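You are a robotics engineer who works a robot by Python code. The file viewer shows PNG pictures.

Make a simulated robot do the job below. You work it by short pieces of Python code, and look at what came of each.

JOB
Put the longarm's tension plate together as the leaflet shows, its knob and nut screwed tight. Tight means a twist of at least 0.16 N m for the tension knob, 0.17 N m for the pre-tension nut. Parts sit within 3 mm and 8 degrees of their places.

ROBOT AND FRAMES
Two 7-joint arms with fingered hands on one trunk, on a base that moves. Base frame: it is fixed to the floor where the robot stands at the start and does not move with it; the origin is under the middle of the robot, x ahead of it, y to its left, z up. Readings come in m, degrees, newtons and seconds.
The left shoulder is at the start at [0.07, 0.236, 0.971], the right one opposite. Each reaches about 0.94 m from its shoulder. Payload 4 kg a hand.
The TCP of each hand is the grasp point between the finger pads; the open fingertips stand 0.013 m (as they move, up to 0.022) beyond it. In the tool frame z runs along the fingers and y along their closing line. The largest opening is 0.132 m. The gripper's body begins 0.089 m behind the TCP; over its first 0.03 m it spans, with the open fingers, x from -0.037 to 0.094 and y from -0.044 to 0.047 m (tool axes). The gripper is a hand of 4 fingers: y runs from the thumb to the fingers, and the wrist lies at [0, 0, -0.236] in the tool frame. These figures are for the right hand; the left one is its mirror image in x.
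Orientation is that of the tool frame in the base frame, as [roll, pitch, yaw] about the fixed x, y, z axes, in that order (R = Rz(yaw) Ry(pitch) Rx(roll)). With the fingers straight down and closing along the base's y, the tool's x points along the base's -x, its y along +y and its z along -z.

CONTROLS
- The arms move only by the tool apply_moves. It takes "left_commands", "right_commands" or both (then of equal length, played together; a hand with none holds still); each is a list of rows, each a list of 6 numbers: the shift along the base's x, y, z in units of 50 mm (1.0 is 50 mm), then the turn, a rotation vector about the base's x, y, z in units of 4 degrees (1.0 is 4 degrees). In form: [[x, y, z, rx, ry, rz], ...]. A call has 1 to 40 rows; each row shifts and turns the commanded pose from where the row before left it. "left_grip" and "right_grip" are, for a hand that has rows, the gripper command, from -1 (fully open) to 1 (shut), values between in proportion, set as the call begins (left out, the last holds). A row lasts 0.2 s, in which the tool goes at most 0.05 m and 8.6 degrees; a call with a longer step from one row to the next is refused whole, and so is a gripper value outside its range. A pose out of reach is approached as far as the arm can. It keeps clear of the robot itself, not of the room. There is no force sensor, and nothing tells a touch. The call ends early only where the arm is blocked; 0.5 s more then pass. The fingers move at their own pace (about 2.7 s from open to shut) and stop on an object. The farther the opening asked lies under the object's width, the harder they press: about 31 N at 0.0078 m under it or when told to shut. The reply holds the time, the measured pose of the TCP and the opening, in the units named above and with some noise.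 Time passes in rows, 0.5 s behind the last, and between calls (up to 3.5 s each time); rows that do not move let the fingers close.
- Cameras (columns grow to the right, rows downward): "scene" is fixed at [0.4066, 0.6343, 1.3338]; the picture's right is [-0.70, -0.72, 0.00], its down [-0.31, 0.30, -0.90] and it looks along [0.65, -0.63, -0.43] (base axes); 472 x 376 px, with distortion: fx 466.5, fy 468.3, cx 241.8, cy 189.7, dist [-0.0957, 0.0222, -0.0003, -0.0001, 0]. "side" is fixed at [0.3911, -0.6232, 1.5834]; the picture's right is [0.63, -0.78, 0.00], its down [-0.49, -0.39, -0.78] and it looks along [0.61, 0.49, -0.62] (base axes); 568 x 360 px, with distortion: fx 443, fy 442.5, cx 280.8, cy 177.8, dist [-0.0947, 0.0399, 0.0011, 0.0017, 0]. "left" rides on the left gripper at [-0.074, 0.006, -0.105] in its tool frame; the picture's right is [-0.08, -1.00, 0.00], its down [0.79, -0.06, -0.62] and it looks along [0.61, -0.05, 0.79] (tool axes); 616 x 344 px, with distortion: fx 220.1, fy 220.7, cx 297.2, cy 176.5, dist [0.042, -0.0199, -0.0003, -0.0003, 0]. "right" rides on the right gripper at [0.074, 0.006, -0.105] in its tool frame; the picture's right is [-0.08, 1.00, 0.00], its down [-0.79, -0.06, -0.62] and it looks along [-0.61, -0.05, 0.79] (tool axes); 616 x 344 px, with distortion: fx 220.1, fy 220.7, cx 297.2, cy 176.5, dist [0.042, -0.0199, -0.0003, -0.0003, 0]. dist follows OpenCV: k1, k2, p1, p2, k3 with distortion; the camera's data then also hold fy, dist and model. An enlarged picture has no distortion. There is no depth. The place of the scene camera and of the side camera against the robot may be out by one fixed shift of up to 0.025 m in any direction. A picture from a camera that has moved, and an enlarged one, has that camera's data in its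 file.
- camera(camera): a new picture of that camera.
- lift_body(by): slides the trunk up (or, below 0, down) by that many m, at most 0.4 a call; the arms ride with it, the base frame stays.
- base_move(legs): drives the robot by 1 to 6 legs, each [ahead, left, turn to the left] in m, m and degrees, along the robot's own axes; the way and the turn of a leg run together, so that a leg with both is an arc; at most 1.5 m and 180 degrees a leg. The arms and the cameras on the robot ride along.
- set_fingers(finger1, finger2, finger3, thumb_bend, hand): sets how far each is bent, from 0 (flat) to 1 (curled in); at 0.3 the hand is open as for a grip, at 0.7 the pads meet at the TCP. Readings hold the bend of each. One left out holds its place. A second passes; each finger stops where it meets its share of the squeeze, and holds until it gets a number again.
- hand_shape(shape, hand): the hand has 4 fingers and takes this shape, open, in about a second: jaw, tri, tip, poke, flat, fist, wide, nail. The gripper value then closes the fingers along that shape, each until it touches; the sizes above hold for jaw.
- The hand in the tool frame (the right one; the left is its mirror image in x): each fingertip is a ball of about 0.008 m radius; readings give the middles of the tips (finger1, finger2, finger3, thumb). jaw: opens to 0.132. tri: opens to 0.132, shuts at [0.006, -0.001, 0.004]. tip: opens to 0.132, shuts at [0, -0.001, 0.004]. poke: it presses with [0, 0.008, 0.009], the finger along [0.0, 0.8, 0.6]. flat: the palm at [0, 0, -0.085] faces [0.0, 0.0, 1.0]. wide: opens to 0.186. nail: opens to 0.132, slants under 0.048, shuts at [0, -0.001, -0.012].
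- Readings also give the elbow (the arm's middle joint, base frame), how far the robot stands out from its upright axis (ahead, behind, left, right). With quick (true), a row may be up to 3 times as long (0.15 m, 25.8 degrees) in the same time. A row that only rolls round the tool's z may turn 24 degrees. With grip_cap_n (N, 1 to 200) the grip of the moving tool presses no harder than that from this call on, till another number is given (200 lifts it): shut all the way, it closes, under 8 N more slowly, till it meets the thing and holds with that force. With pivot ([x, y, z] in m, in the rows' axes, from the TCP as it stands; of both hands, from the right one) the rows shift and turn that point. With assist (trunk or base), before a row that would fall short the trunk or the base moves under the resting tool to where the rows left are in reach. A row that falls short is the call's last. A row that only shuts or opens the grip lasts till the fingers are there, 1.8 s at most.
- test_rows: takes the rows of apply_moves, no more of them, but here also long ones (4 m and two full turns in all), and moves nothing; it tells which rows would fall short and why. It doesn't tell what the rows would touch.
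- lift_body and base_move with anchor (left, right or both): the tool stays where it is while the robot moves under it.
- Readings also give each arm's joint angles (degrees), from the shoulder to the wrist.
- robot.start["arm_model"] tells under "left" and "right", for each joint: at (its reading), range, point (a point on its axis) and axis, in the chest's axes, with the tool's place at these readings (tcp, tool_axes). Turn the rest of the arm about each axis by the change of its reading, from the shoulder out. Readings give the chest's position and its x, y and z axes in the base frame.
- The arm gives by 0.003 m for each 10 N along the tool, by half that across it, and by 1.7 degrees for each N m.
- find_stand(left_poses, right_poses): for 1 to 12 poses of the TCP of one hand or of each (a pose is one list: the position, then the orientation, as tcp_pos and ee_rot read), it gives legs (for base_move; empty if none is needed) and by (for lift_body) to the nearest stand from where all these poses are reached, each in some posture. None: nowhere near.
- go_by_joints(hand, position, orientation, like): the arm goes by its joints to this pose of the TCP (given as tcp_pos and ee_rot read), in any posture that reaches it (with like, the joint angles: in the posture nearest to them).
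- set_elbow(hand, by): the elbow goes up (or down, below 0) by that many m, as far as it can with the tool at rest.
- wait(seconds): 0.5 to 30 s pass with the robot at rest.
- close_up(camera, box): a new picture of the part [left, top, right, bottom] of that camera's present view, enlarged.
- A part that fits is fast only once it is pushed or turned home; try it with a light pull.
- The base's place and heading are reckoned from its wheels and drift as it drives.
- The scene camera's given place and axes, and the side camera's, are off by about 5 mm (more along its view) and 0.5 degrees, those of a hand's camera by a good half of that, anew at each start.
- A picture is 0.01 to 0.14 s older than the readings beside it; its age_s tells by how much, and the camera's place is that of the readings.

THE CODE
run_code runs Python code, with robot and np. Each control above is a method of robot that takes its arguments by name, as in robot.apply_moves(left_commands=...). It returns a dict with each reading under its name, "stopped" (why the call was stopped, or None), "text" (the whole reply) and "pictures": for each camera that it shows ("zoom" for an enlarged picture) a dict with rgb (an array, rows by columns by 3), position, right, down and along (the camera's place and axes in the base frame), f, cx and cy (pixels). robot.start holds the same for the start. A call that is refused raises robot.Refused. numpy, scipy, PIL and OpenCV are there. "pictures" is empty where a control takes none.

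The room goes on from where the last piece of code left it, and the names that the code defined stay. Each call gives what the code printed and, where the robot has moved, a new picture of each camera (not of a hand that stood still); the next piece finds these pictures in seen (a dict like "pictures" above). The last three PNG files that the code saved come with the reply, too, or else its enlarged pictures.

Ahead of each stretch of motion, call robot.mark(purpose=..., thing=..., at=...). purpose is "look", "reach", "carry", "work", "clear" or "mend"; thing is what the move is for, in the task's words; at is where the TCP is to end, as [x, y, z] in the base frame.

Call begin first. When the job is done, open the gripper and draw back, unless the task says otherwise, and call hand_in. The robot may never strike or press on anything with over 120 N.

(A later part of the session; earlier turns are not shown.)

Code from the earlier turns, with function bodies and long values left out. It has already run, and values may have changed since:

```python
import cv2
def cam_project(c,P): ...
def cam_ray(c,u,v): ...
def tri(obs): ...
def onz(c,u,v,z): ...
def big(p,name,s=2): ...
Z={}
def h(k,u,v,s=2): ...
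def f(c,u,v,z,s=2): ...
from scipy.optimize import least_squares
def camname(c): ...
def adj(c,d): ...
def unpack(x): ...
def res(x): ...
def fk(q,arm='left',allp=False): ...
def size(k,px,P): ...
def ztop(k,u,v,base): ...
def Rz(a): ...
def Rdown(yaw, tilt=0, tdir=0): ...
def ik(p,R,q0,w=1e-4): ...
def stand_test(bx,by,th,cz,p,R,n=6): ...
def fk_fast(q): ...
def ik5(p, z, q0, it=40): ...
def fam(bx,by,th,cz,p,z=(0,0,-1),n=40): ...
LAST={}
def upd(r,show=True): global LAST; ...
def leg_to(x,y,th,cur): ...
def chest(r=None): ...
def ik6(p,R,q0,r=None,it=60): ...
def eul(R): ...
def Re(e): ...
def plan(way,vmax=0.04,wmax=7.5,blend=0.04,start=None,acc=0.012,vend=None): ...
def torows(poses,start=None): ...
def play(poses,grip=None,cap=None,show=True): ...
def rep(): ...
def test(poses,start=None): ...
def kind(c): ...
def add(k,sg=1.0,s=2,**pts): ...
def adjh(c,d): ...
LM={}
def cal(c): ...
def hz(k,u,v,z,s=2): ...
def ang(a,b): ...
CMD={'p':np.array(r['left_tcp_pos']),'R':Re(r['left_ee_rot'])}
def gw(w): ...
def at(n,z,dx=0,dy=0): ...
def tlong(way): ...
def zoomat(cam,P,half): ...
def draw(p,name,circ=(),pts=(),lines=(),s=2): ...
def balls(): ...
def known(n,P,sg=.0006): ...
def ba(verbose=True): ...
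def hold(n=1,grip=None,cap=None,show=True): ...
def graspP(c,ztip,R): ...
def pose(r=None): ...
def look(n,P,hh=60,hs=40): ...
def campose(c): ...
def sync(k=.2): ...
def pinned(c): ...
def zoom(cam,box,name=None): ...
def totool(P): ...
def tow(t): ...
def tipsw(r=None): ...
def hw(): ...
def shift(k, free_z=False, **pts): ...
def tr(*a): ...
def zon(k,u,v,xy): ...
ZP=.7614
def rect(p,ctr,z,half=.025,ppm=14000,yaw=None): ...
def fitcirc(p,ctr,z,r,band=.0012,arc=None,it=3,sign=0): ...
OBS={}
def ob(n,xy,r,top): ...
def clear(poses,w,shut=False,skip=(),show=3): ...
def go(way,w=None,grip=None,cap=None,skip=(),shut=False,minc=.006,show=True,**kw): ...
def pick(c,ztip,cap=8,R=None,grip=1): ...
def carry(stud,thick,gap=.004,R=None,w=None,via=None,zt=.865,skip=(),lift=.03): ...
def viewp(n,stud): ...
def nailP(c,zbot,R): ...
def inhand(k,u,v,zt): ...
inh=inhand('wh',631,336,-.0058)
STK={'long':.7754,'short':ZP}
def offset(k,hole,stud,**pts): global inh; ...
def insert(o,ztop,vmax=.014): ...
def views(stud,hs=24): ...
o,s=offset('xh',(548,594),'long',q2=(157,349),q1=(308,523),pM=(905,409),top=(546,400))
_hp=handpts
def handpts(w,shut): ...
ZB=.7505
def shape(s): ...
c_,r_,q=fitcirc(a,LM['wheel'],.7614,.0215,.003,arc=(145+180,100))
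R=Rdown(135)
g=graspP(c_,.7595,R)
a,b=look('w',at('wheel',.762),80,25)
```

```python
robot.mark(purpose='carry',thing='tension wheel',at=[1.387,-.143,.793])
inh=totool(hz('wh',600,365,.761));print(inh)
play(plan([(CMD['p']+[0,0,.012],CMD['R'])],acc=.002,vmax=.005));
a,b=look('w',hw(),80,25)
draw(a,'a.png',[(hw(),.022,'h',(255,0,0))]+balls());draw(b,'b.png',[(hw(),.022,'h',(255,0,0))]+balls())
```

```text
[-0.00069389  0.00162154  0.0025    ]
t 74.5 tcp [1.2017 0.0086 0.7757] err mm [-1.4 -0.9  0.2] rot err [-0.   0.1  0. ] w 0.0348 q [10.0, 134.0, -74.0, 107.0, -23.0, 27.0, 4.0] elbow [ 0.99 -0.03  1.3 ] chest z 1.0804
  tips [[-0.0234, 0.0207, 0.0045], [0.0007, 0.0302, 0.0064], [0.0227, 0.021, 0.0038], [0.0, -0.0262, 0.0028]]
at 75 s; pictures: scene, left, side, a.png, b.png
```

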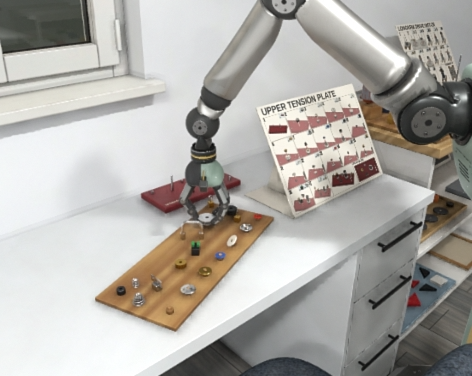

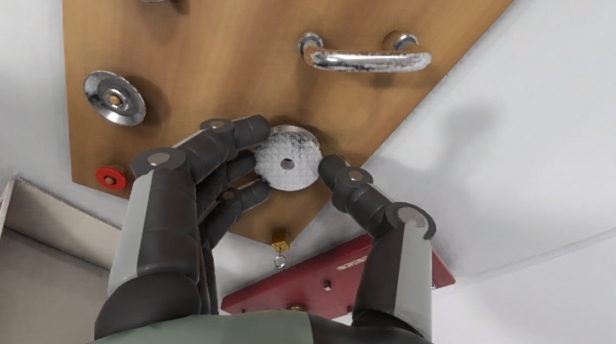

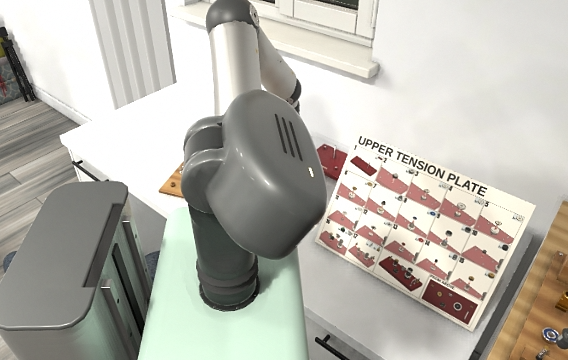

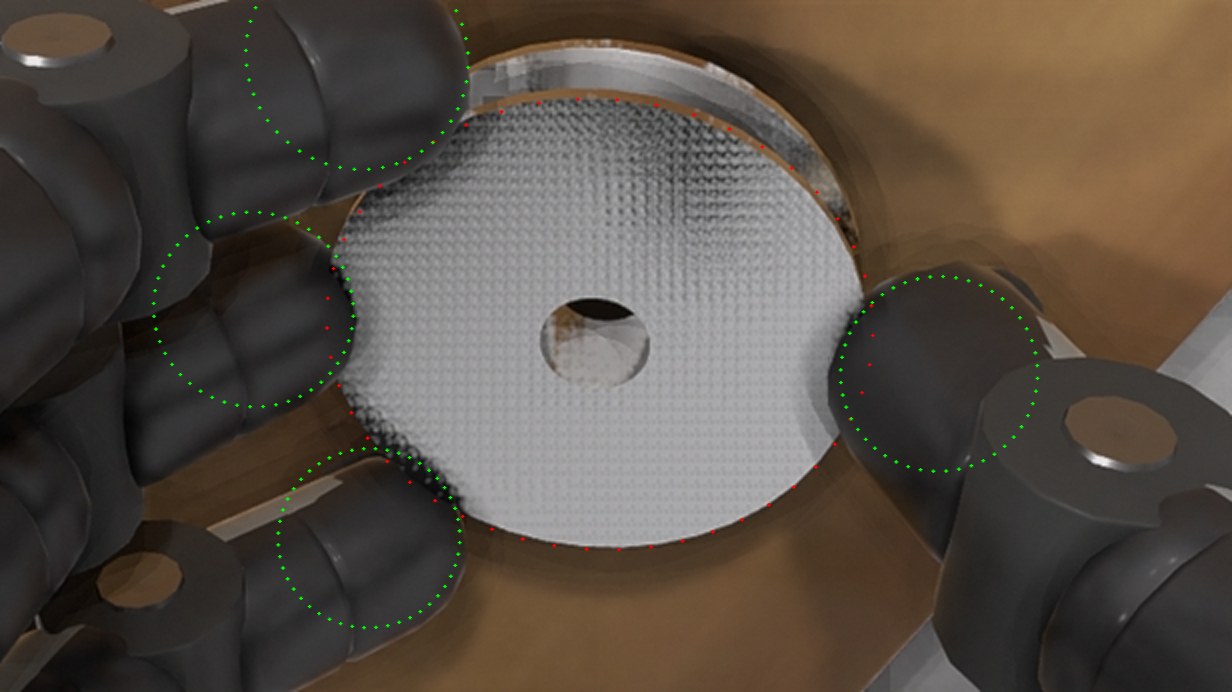

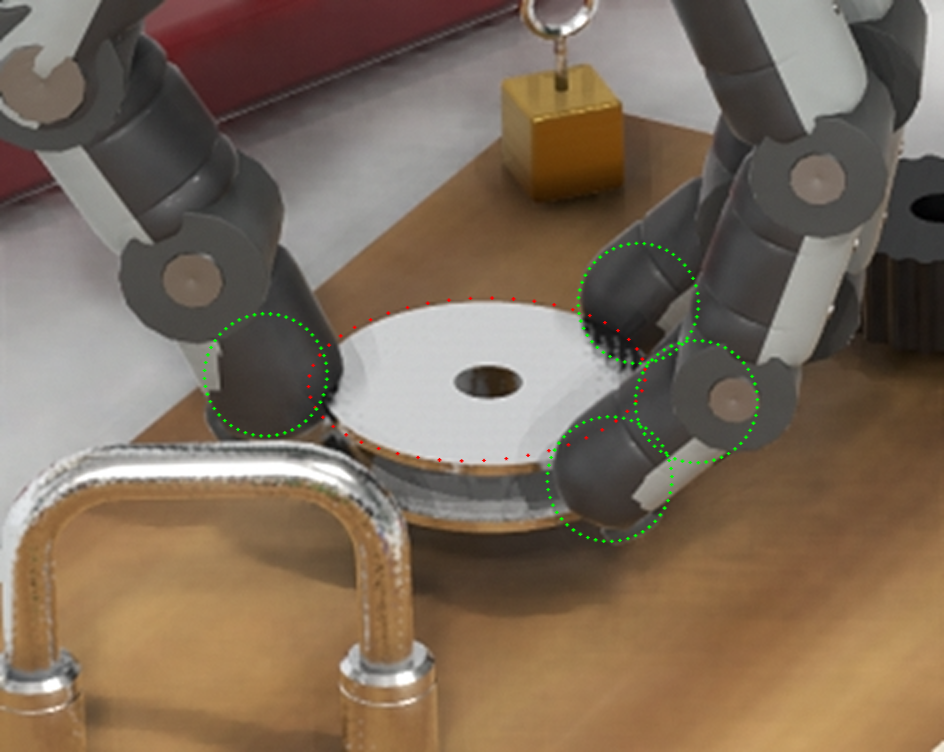

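```python
del OBS['wheel']
inh=inhand('wh',595,343,.0025)
carry('long',.0105,R=Rdown(140),via=(1.31,-.08),zt=.86)
viewp('x','long')
```

```text
rows 12 clear [('eye2', 19.7, 'f'), ('knob', 22.6, 'f'), ('ubar0', 35.9, 'f')]
t 77.9 tcp [ 1.3883 -0.1426  0.8472] err mm [-0.7 -0.5  0.9] rot err [-0.1  0.2  0. ] w 0.0343 q [-25.0, 132.0, -31.0, 76.0, -34.0, 49.0, 20.0] elbow [ 1.09 -0.14  1.27] chest z 1.0814
  tips [[-0.0228, 0.0195, 0.0042], [0.0007, 0.0302, 0.0064], [0.023, 0.0201, 0.0041], [0.0, -0.0262, 0.0028]]
at 78 s; pictures: scene, left, side, a.png, b.png
```

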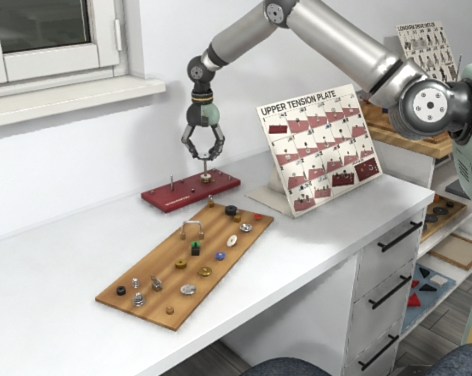

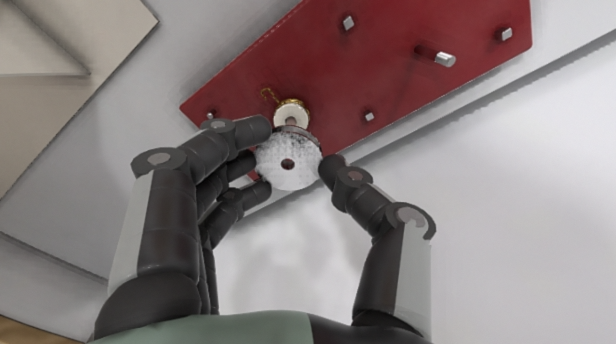

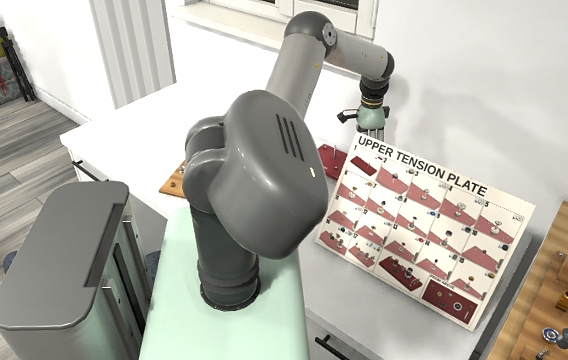

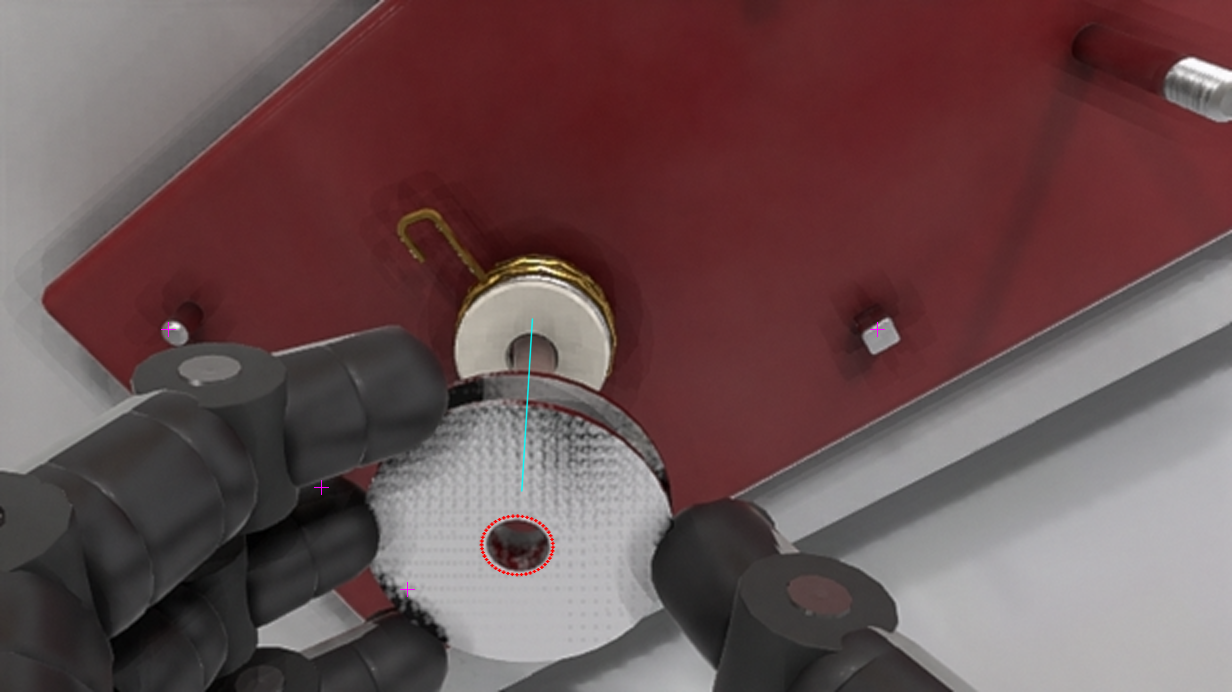

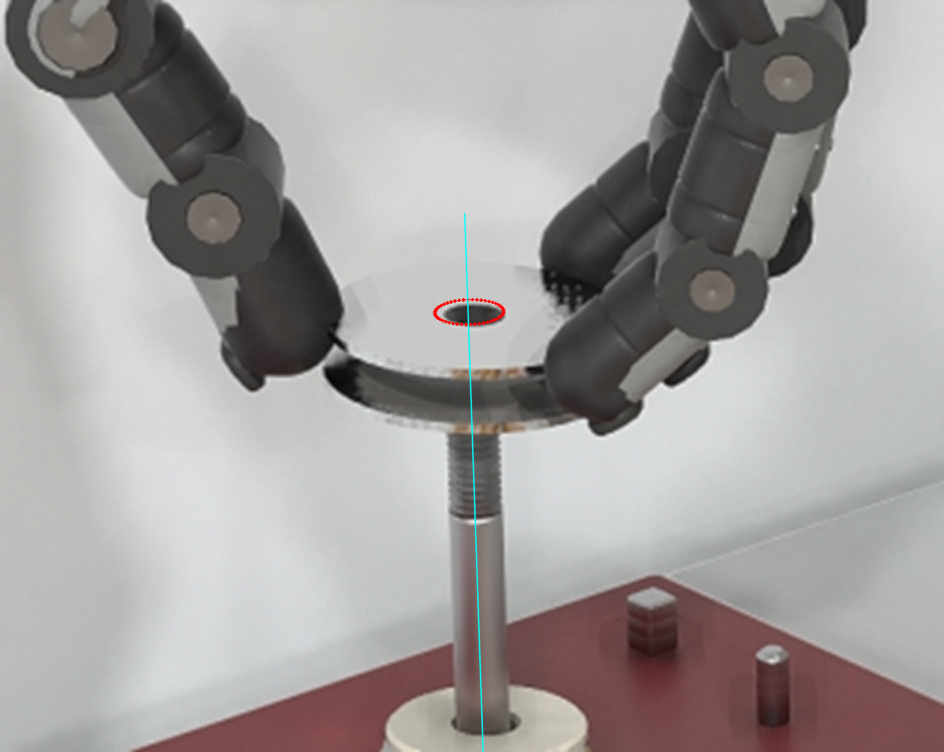

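```python
LM['top']=at('long',STK['long'])
o,s=offset('xh',(519,545),'long',q2=(175,333),pM=(881,335),top=(533,357))
insert(o,STK['long']+.0105+s[2],vmax=.012)
views('long')
```

```text
shift mm [ 1.45  0.06 -0.3 ] rms 1.06
inh [-0.0011  0.0017  0.0025] hole-stud mm [-1.49  0.14 14.98]
t 80.2 tcp [ 1.3885 -0.1418  0.7915] err mm [-1.8  0.5  0.4] rot err [-0.1  0.2  0. ] w 0.0341 q [-31.0, 127.0, -27.0, 75.0, -31.0, 44.0, 21.0] elbow [ 1.1  -0.13  1.24] chest z 1.0814
  tips [[-0.0228, 0.0195, 0.0042], [0.0007, 0.0302, 0.0064], [0.023, 0.0201, 0.0041], [0.0, -0.0262, 0.0028]]
at 80 s; pictures: scene, left, side, a.png, b.png
```

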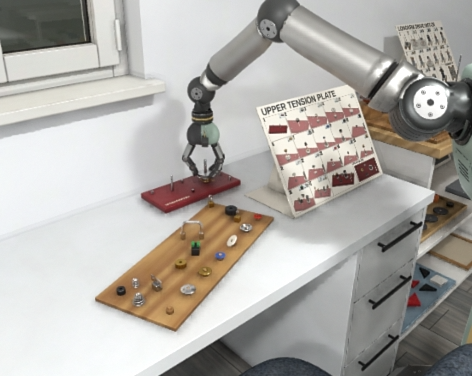

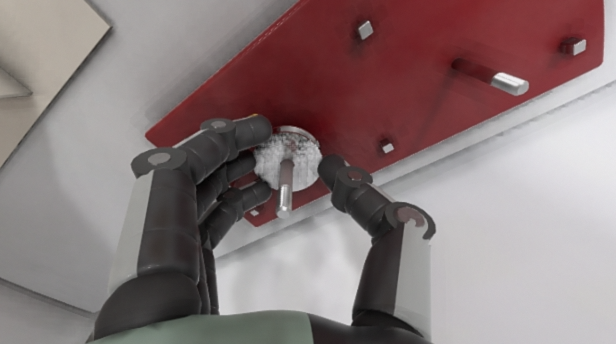

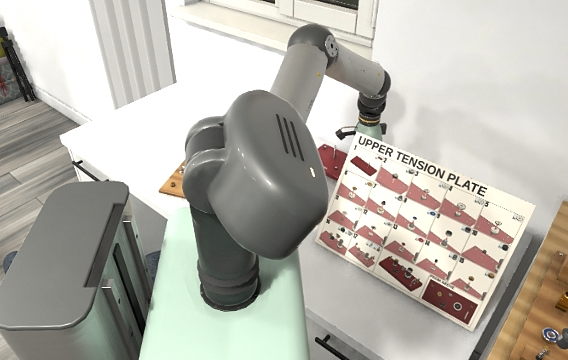

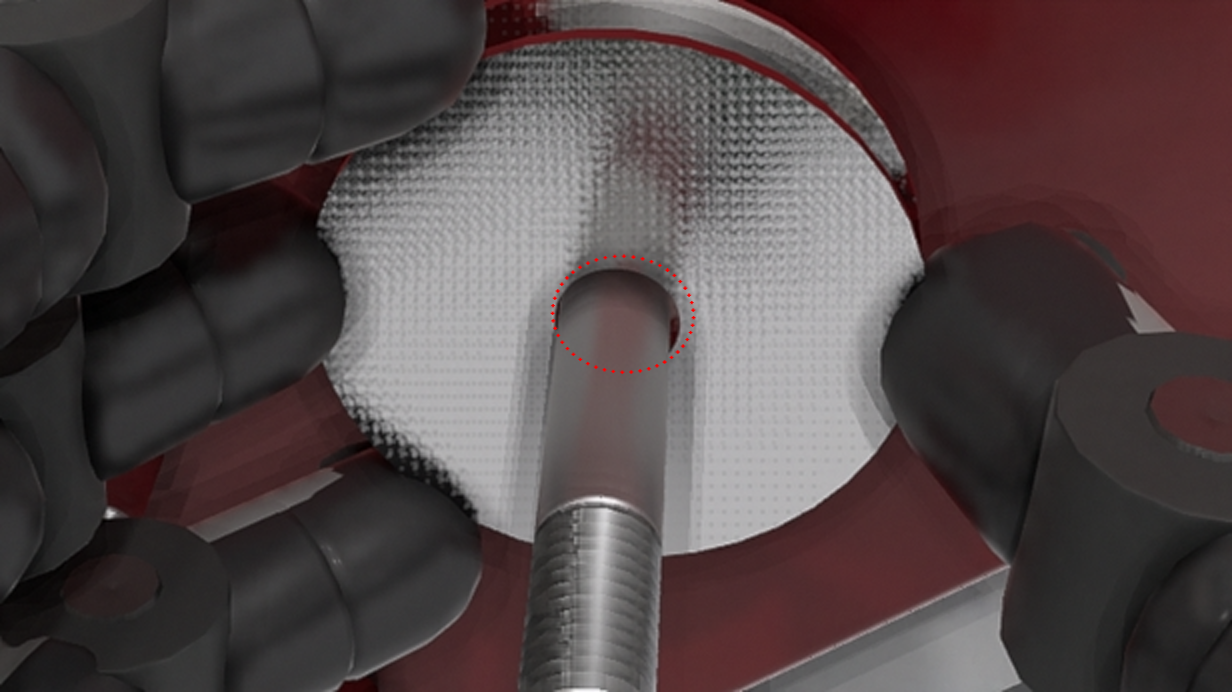

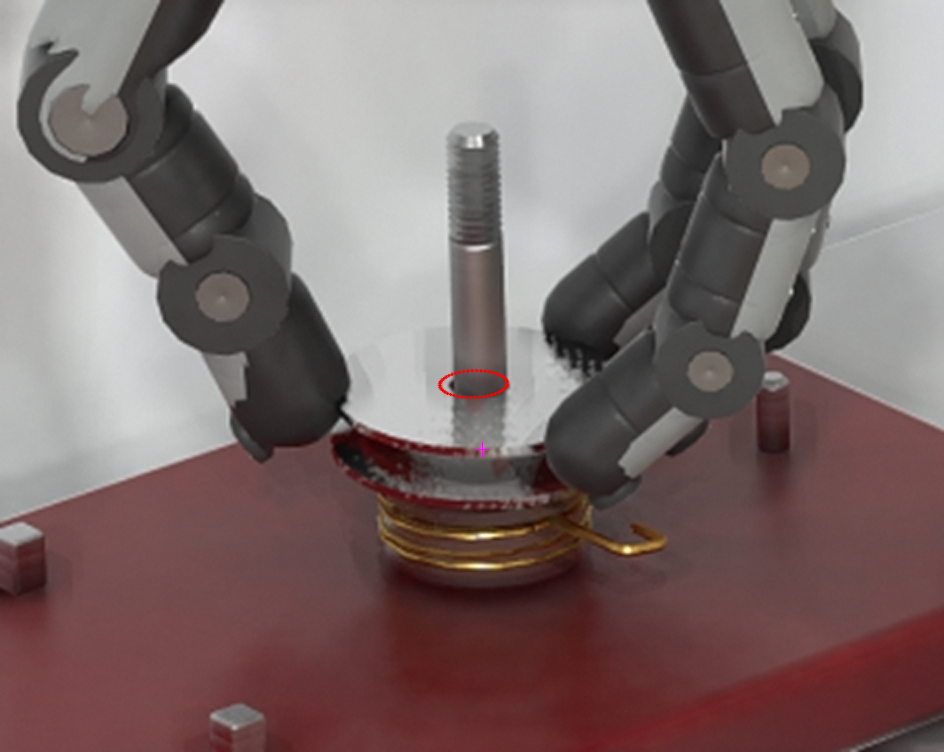

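```python
Z['y1']=zoomat('scene',LM['white2'],22);big(Z['y1'],'a.png')
def circ3(x,r,dz=0):
    n=np.array([np.sin(x[3])*np.cos(x[4]),np.sin(x[3])*np.sin(x[4]),np.cos(x[3])]);a=np.cross(n,[0,0,1.]);a/=np.linalg.norm(a);b=np.cross(n,a)
    t=np.linspace(0,2*np.pi,240);return x[:3]+n*dz+r*(np.cos(t)[:,None]*a+np.sin(t)[:,None]*b),n
im=Z['y1']['rgb'].astype(float);m=((im[...,2]>150)&(im[...,0]>170)&(abs(im[...,0]-im[...,2])<50)).astype(np.uint8)
nl,lab=cv2.connectedComponents(m);mm=(lab==lab[225,185]).astype(np.uint8);cs,_=cv2.findContours(mm,cv2.RETR_EXTERNAL,cv2.CHAIN_APPROX_NONE);cn=max(cs,key=len)[:,0].astype(float)
def r_(x):
    pts=np.vstack([circ3(x,.015,.0008)[0],circ3(x,.015,-.0008)[0],circ3(x,.0143,.0015)[0],circ3(x,.0143,-.0015)[0]]);uv=cam_project(cal(Z['y1']),pts)
    hull=cv2.convexHull(uv.astype(np.float32));d=[cv2.pointPolygonTest(hull,(float(u),float(v)),True)-.5 for u,v in cn[::3]]
    return np.r_[d,(pts[:,2].min()-ZB)/.0001]
for az in (40,80):
    s=least_squares(r_,[1.095,.026,.762,.8,np.radians(az)],x_scale=[.001,.001,.001,.05,.05],diff_step=1e-4);print(s.x[:3].round(4),np.degrees(s.x[3:]).round(1),s.cost)
W2=s.x;print(LM['white2'])
```

```text
[1.0918 0.024  0.7615] [44.2 55.3] 91.77702331421705
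[1.0918 0.024  0.7615] [44.2 55.3] 91.77736129046998
[1.0884885  0.02082622 0.76302851]
at 80 s; pictures: a.png
```

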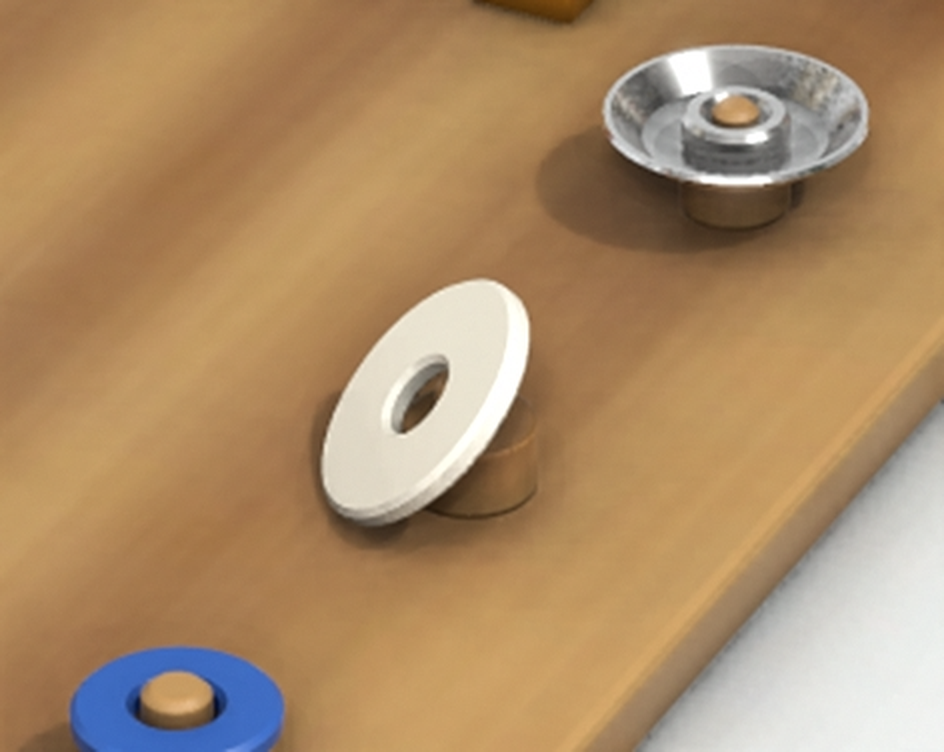

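```python
STK['long']=.7888;ob('Lstack',LM['long'],.022,STK['long'])
robot.mark(purpose='clear',thing='tension wheel',at=(CMD['p']+[0,0,.05]).tolist())
hold(1,grip=gw(.058),show=False)
R=Rdown(145);U=np.array([np.cos(np.radians(55)),np.sin(np.radians(55)),0])
def thumbP(u,z,pin=None): 
    pin=LM['white2'] if pin is None else pin
    return np.array([pin[0],pin[1],ZB+z*1e-3])+U*u*1e-3-R@np.array([0,-.0392,.004])
g=thumbP(8,38)
robot.mark(purpose='mend',thing='white felt washer',at=g.tolist())
go([(CMD['p']+[0,0,.06],CMD['R']),(np.array([1.27,-.07,.85]),R),(g+[0,0,.05],R),(g,R)],w=.058,skip=('Lstack','white2'),blend=.05);sync()
a,b=look('w',at('white2',.768),60,22)
cp=circ3(W2,.015)[0]
draw(a,'a.png',[(at('white2',.7585),.007,'h',(255,0,0))]+balls(),pts=cp[::12]);draw(b,'b.png',[(at('white2',.7585),.007,'h',(255,0,0))]+balls(),pts=cp[::12])
```

```text
rows 15 clear [('hook', 14.0, 'f'), ('q1', 17.0, 'f'), ('long', 20.8, 'f')]
t 85.4 tcp [ 1.0707 -0.0022  0.7929] err mm [0.1 2.5 0.4] rot err [ 0.1  0.  -0. ] w 0.0573 q [60.0, 145.0, -84.0, 129.0, -66.0, 11.0, 1.0] elbow [0.82 0.09 1.21] chest z 1.081
  tips [[-0.022, 0.0368, 0.0054], [-0.0002, 0.0362, 0.0053], [0.0233, 0.0357, 0.0052], [0.0002, -0.0374, 0.0029]]
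at 85 s; pictures: scene, left, side, a.png, b.png
```

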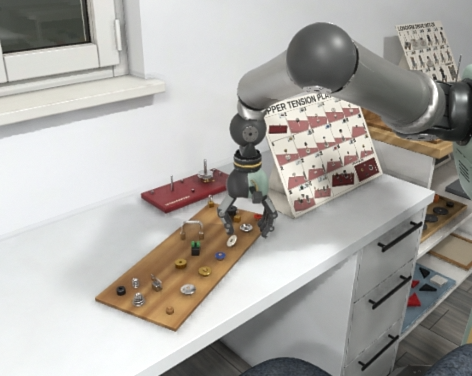

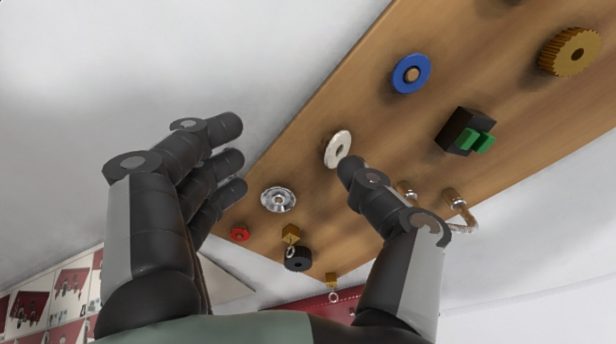

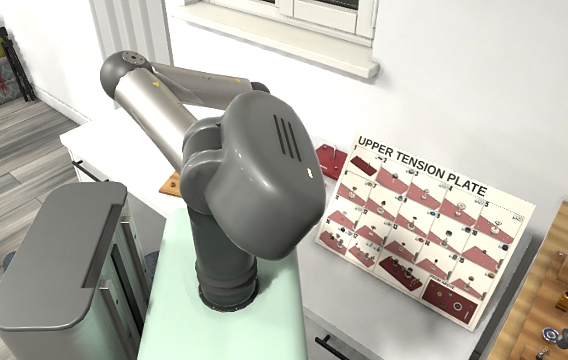

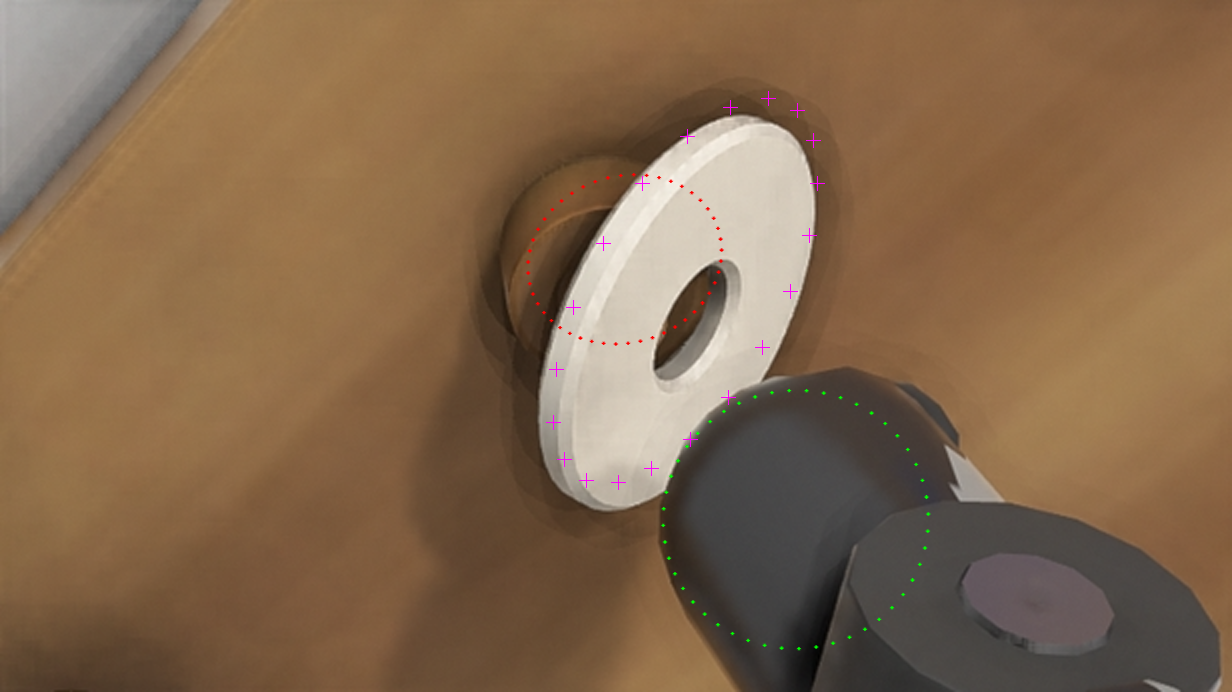

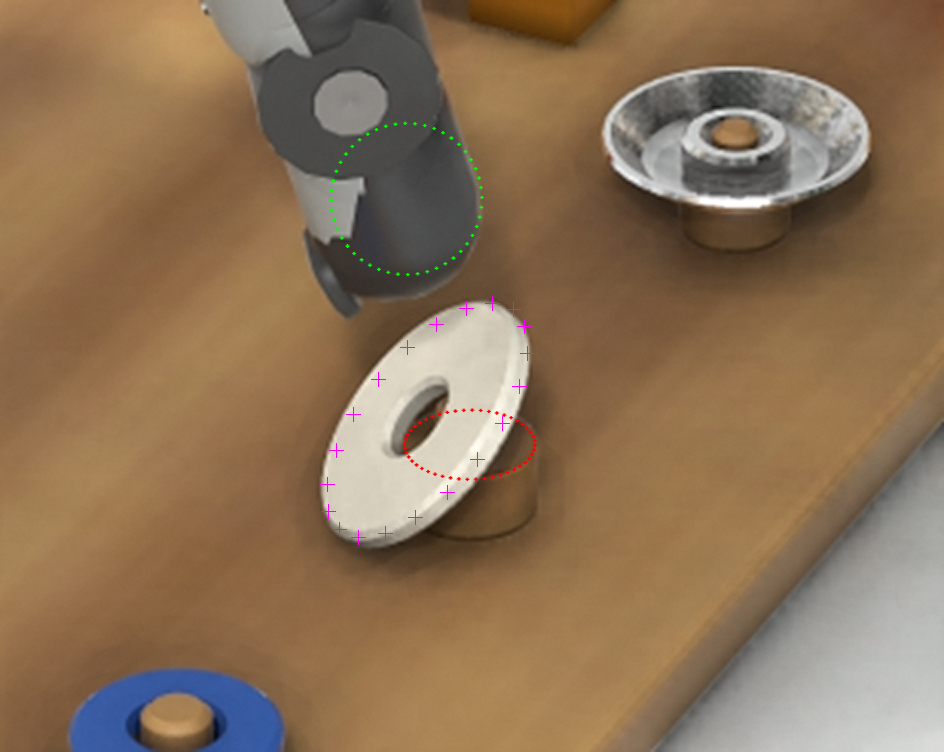

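```python
pin=LM['white2']+[.0008,-.0016,0]
play(plan([(thumbP(3.5,30.5,pin),R)],acc=.004))
a,b=look('w',at('white2',.768),60,22)
draw(a,'a.png',[(np.array([*pin[:2],.7585]),.007,'h',(255,0,0))]+balls());draw(b,'b.png',[(at('white2',.7585),.007,'h',(255,0,0))]+balls())
```

```text
t 86.3 tcp [ 1.0687 -0.0106  0.7853] err mm [-0.1 -0.6  0.3] rot err [0.1 0.  0.1] w 0.0573 q [61.0, 144.0, -85.0, 130.0, -65.0, 10.0, 3.0] elbow [0.83 0.09 1.21] chest z 1.081
  tips [[-0.022, 0.0368, 0.0054], [-0.0002, 0.0362, 0.0053], [0.0233, 0.0357, 0.0052], [0.0002, -0.0374, 0.0029]]
at 86 s; pictures: scene, left, side, a.png, b.png
```

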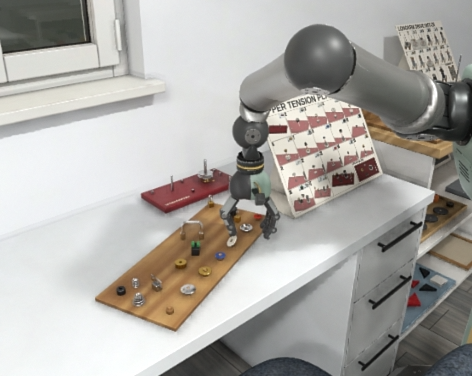

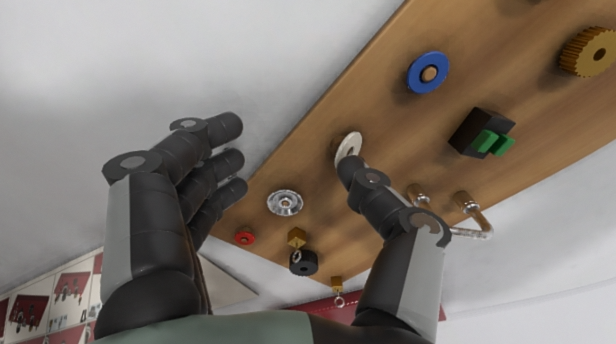

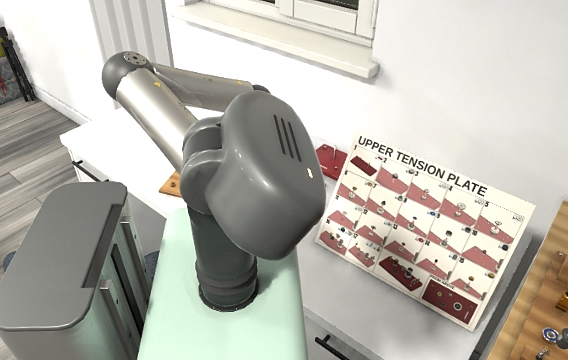

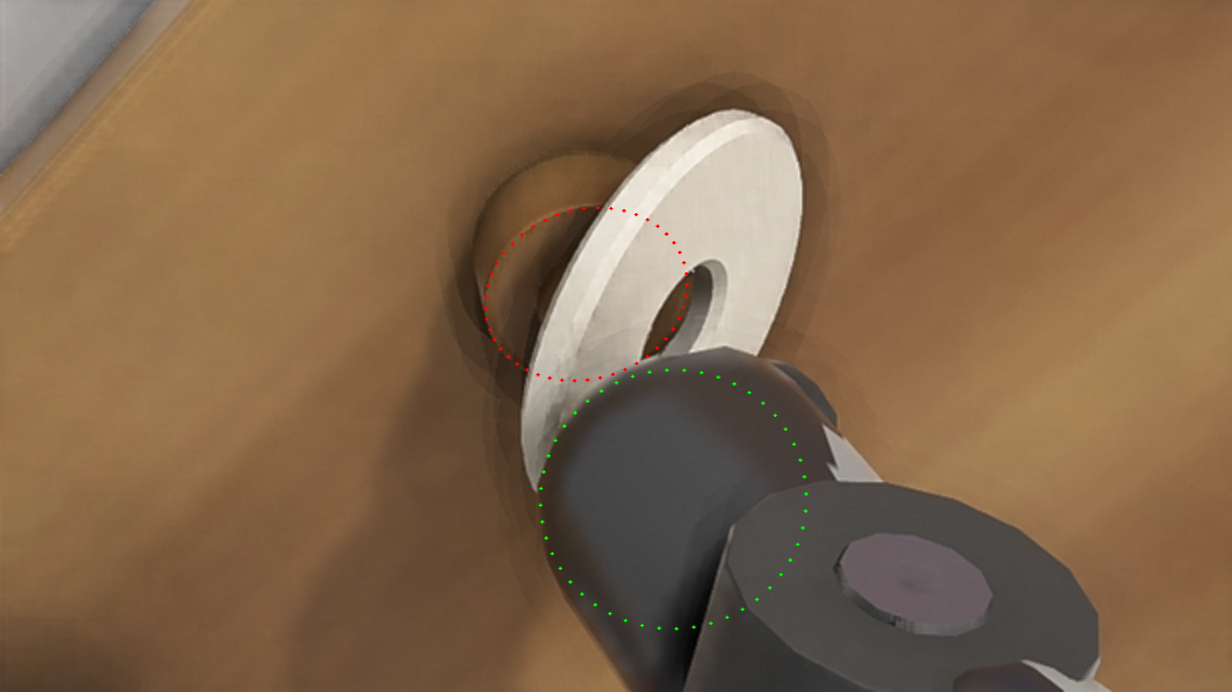

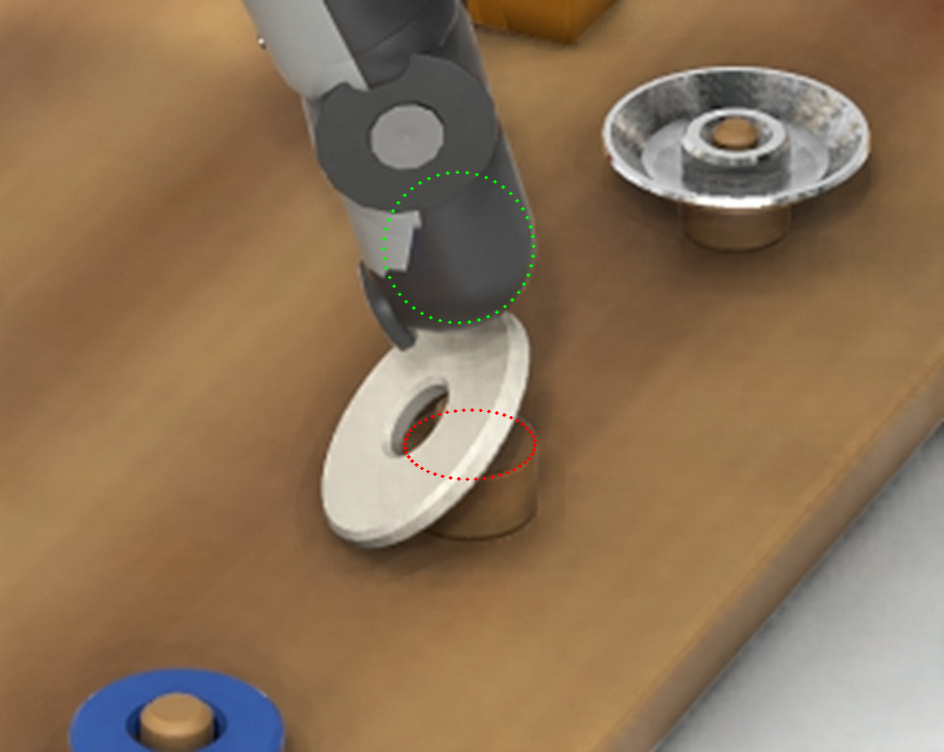

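```python
play([(thumbP(u,z,pin),R) for u,z in [(2,28.5),(0,26.3),(-2,25),(-4,24.5),(-6,24.1)]])
a,b=look('w',at('white2',.765),60,22)
draw(a,'a.png');draw(b,'b.png')
```

```text
t 87.7 tcp [ 1.0633 -0.0178  0.7803] err mm [-0.1 -0.   1.7] rot err [ 0.1  0.  -0. ] w 0.0572 q [61.0, 144.0, -86.0, 132.0, -64.0, 8.0, 4.0] elbow [0.83 0.09 1.21] chest z 1.081
  tips [[-0.022, 0.0368, 0.0054], [-0.0002, 0.0362, 0.0053], [0.0233, 0.0357, 0.0052], [0.0002, -0.0374, 0.0029]]
at 88 s; pictures: scene, left, side, a.png, b.png
```

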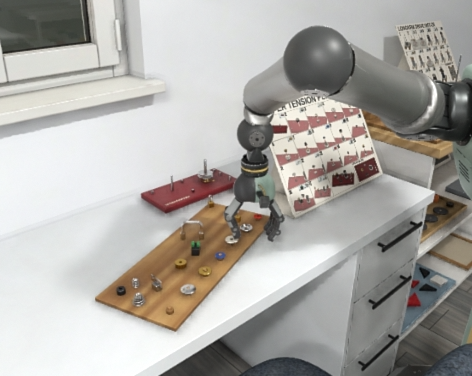

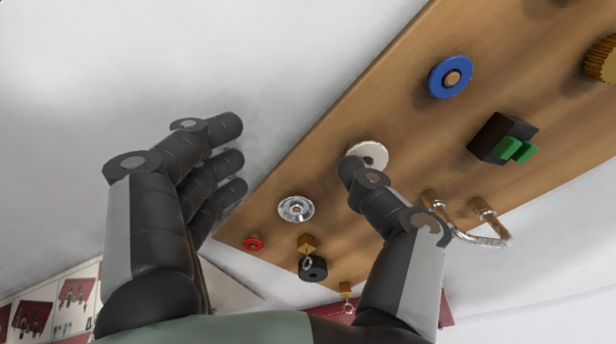

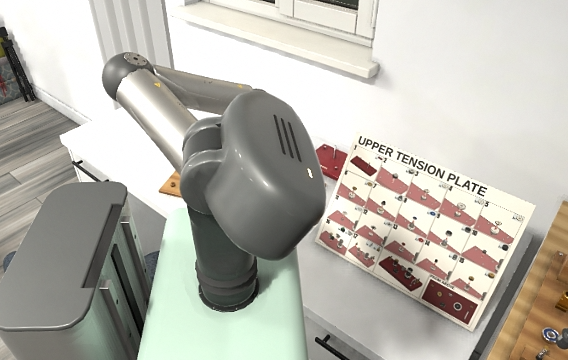

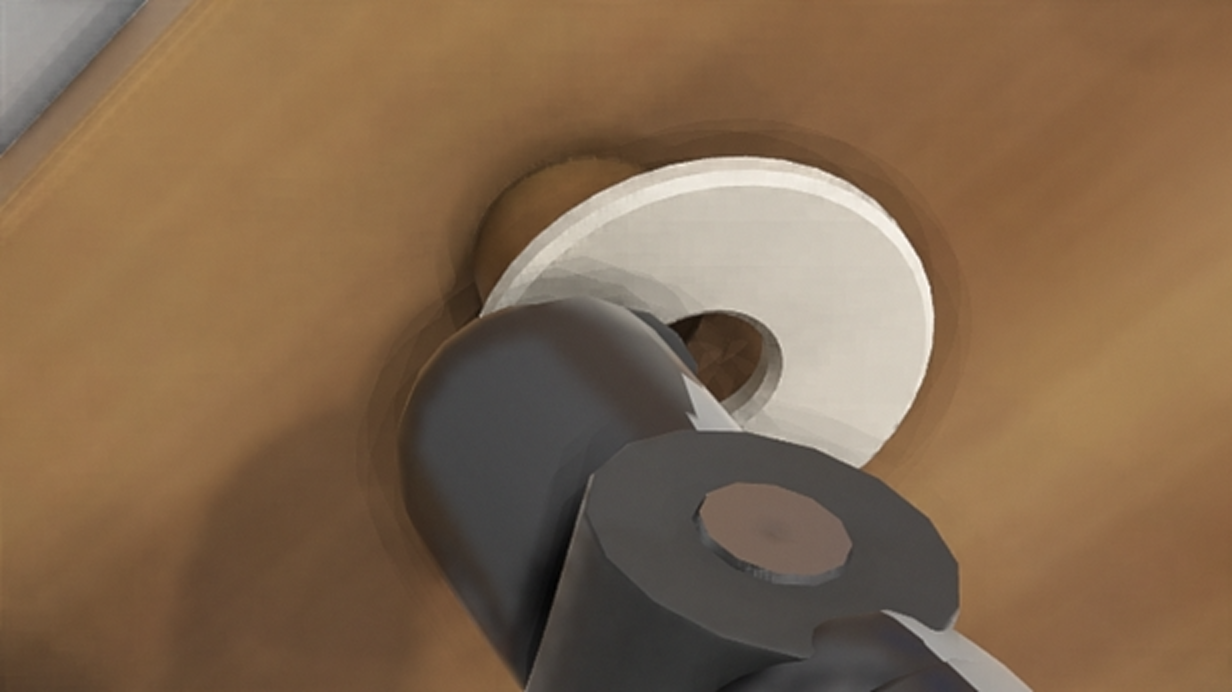

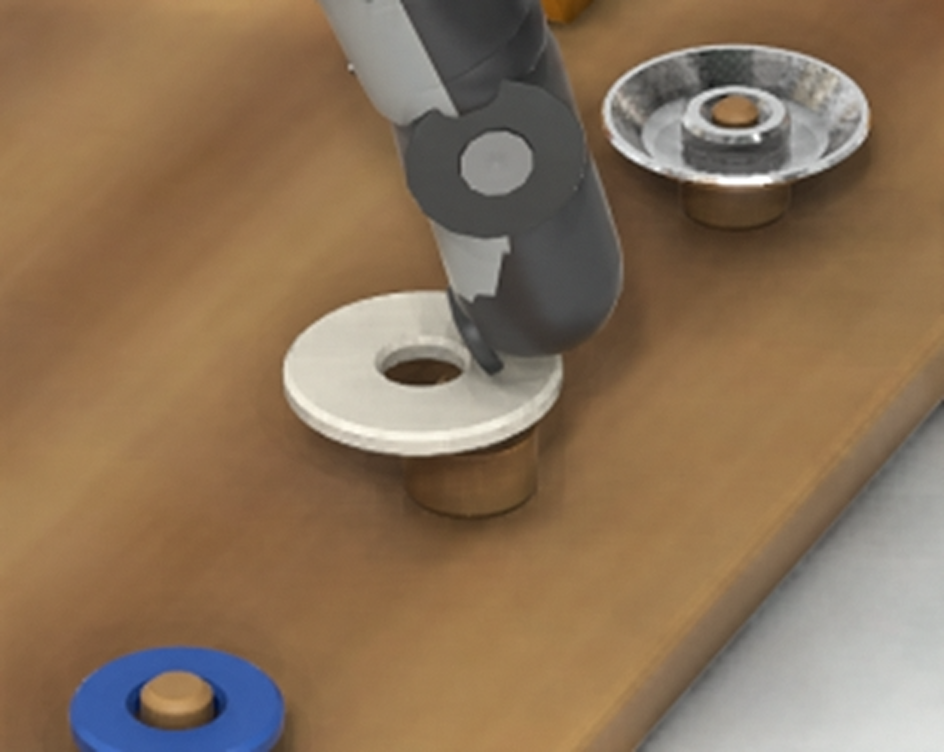

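```python
hc=hz('wh',708,370,.7655);print(hc,pin,(hc-pin)@U,(hc-pin)@np.array([U[1],-U[0],0]))
print(hz('ws',423,362,.7655)-LM['white2'])
d=pin-hc;d[2]=0;p0=CMD['p'].copy()
play([(p0+d*t+[0,0,-.0002],R) for t in (.3,.65,1.)])
a,b=look('w',at('white2',.765),60,22)
draw(a,'a.png');draw(b,'b.png')
```

```text
[1.09291206 0.02408932 0.7655    ] [1.0892885  0.01922622 0.76302851] 0.006062012315854447 0.00017889300460777045
[0.00401182 0.00302859 0.00247149]
t 88.6 tcp [ 1.0587 -0.0206  0.78  ] err mm [-1.   2.1  1.6] rot err [ 0.1  0.  -0. ] w 0.0572 q [61.0, 144.0, -86.0, 133.0, -64.0, 8.0, 5.0] elbow [0.83 0.09 1.21] chest z 1.081
  tips [[-0.022, 0.0368, 0.0054], [-0.0002, 0.0362, 0.0053], [0.0233, 0.0357, 0.0052], [0.0002, -0.0374, 0.0029]]
at 89 s; pictures: scene, left, side, a.png, b.png
```

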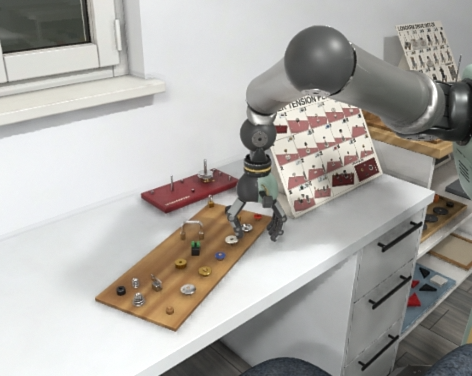

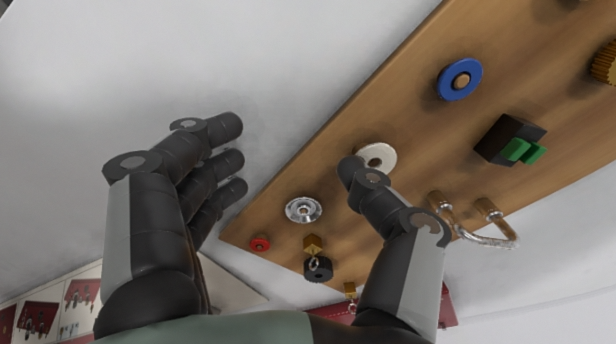

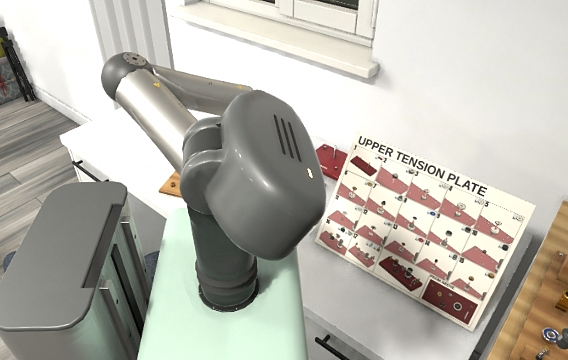

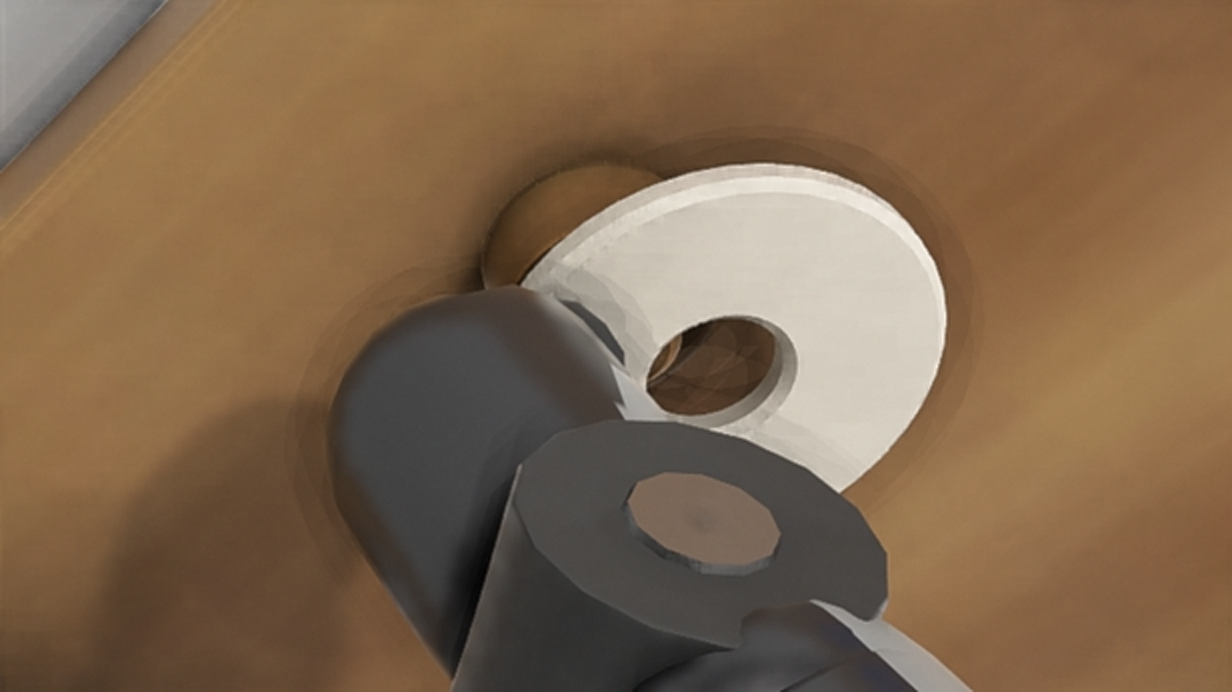

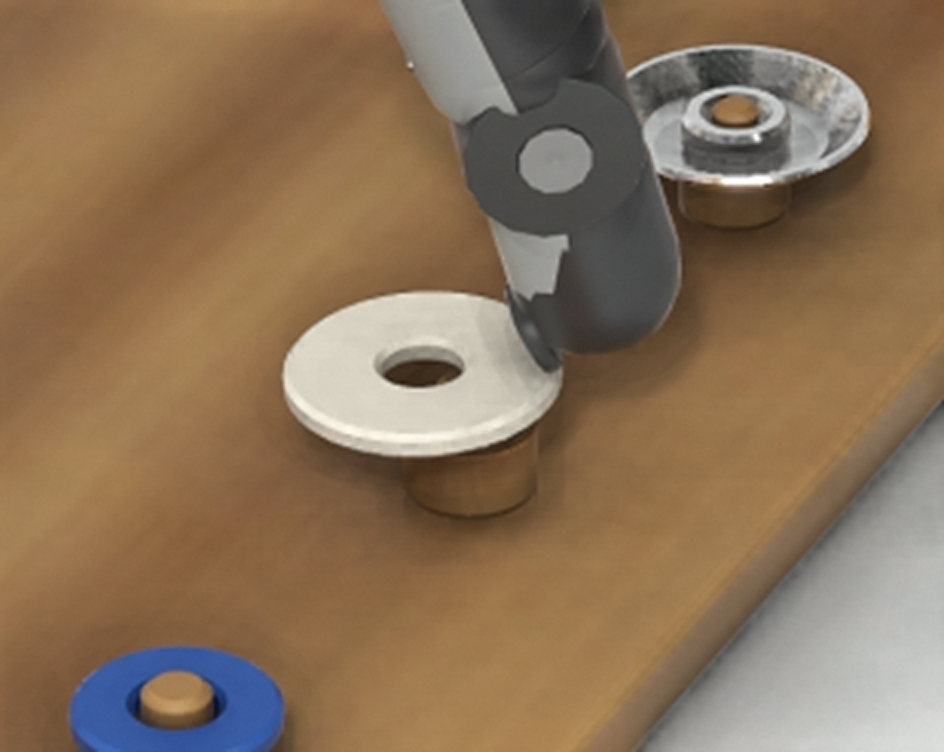

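```python
p0=CMD['p'].copy()
play([(p0+U*t*1e-3+[0,0,z*1e-3],R) for t,z in ((2,.2),(5.5,.3),(8.5,.2),(9.5,-.4),(9.5,-1.5))])
a,b=look('w',at('white2',.765),60,22)
draw(a,'a.png');draw(b,'b.png')
```

```text
t 90.1 tcp [ 1.0645 -0.0139  0.7784] err mm [-0.7  1.   1.5] rot err [ 0.3 -0.3  0. ] w 0.0577 q [61.0, 144.0, -86.0, 131.0, -64.0, 8.0, 4.0] elbow [0.83 0.1  1.21] chest z 1.0811
  tips [[-0.022, 0.0368, 0.0054], [-0.0002, 0.0362, 0.0053], [0.0233, 0.0357, 0.0052], [0.0009, -0.0388, 0.0031]]
at 90 s; pictures: scene, left, side, a.png, b.png
```

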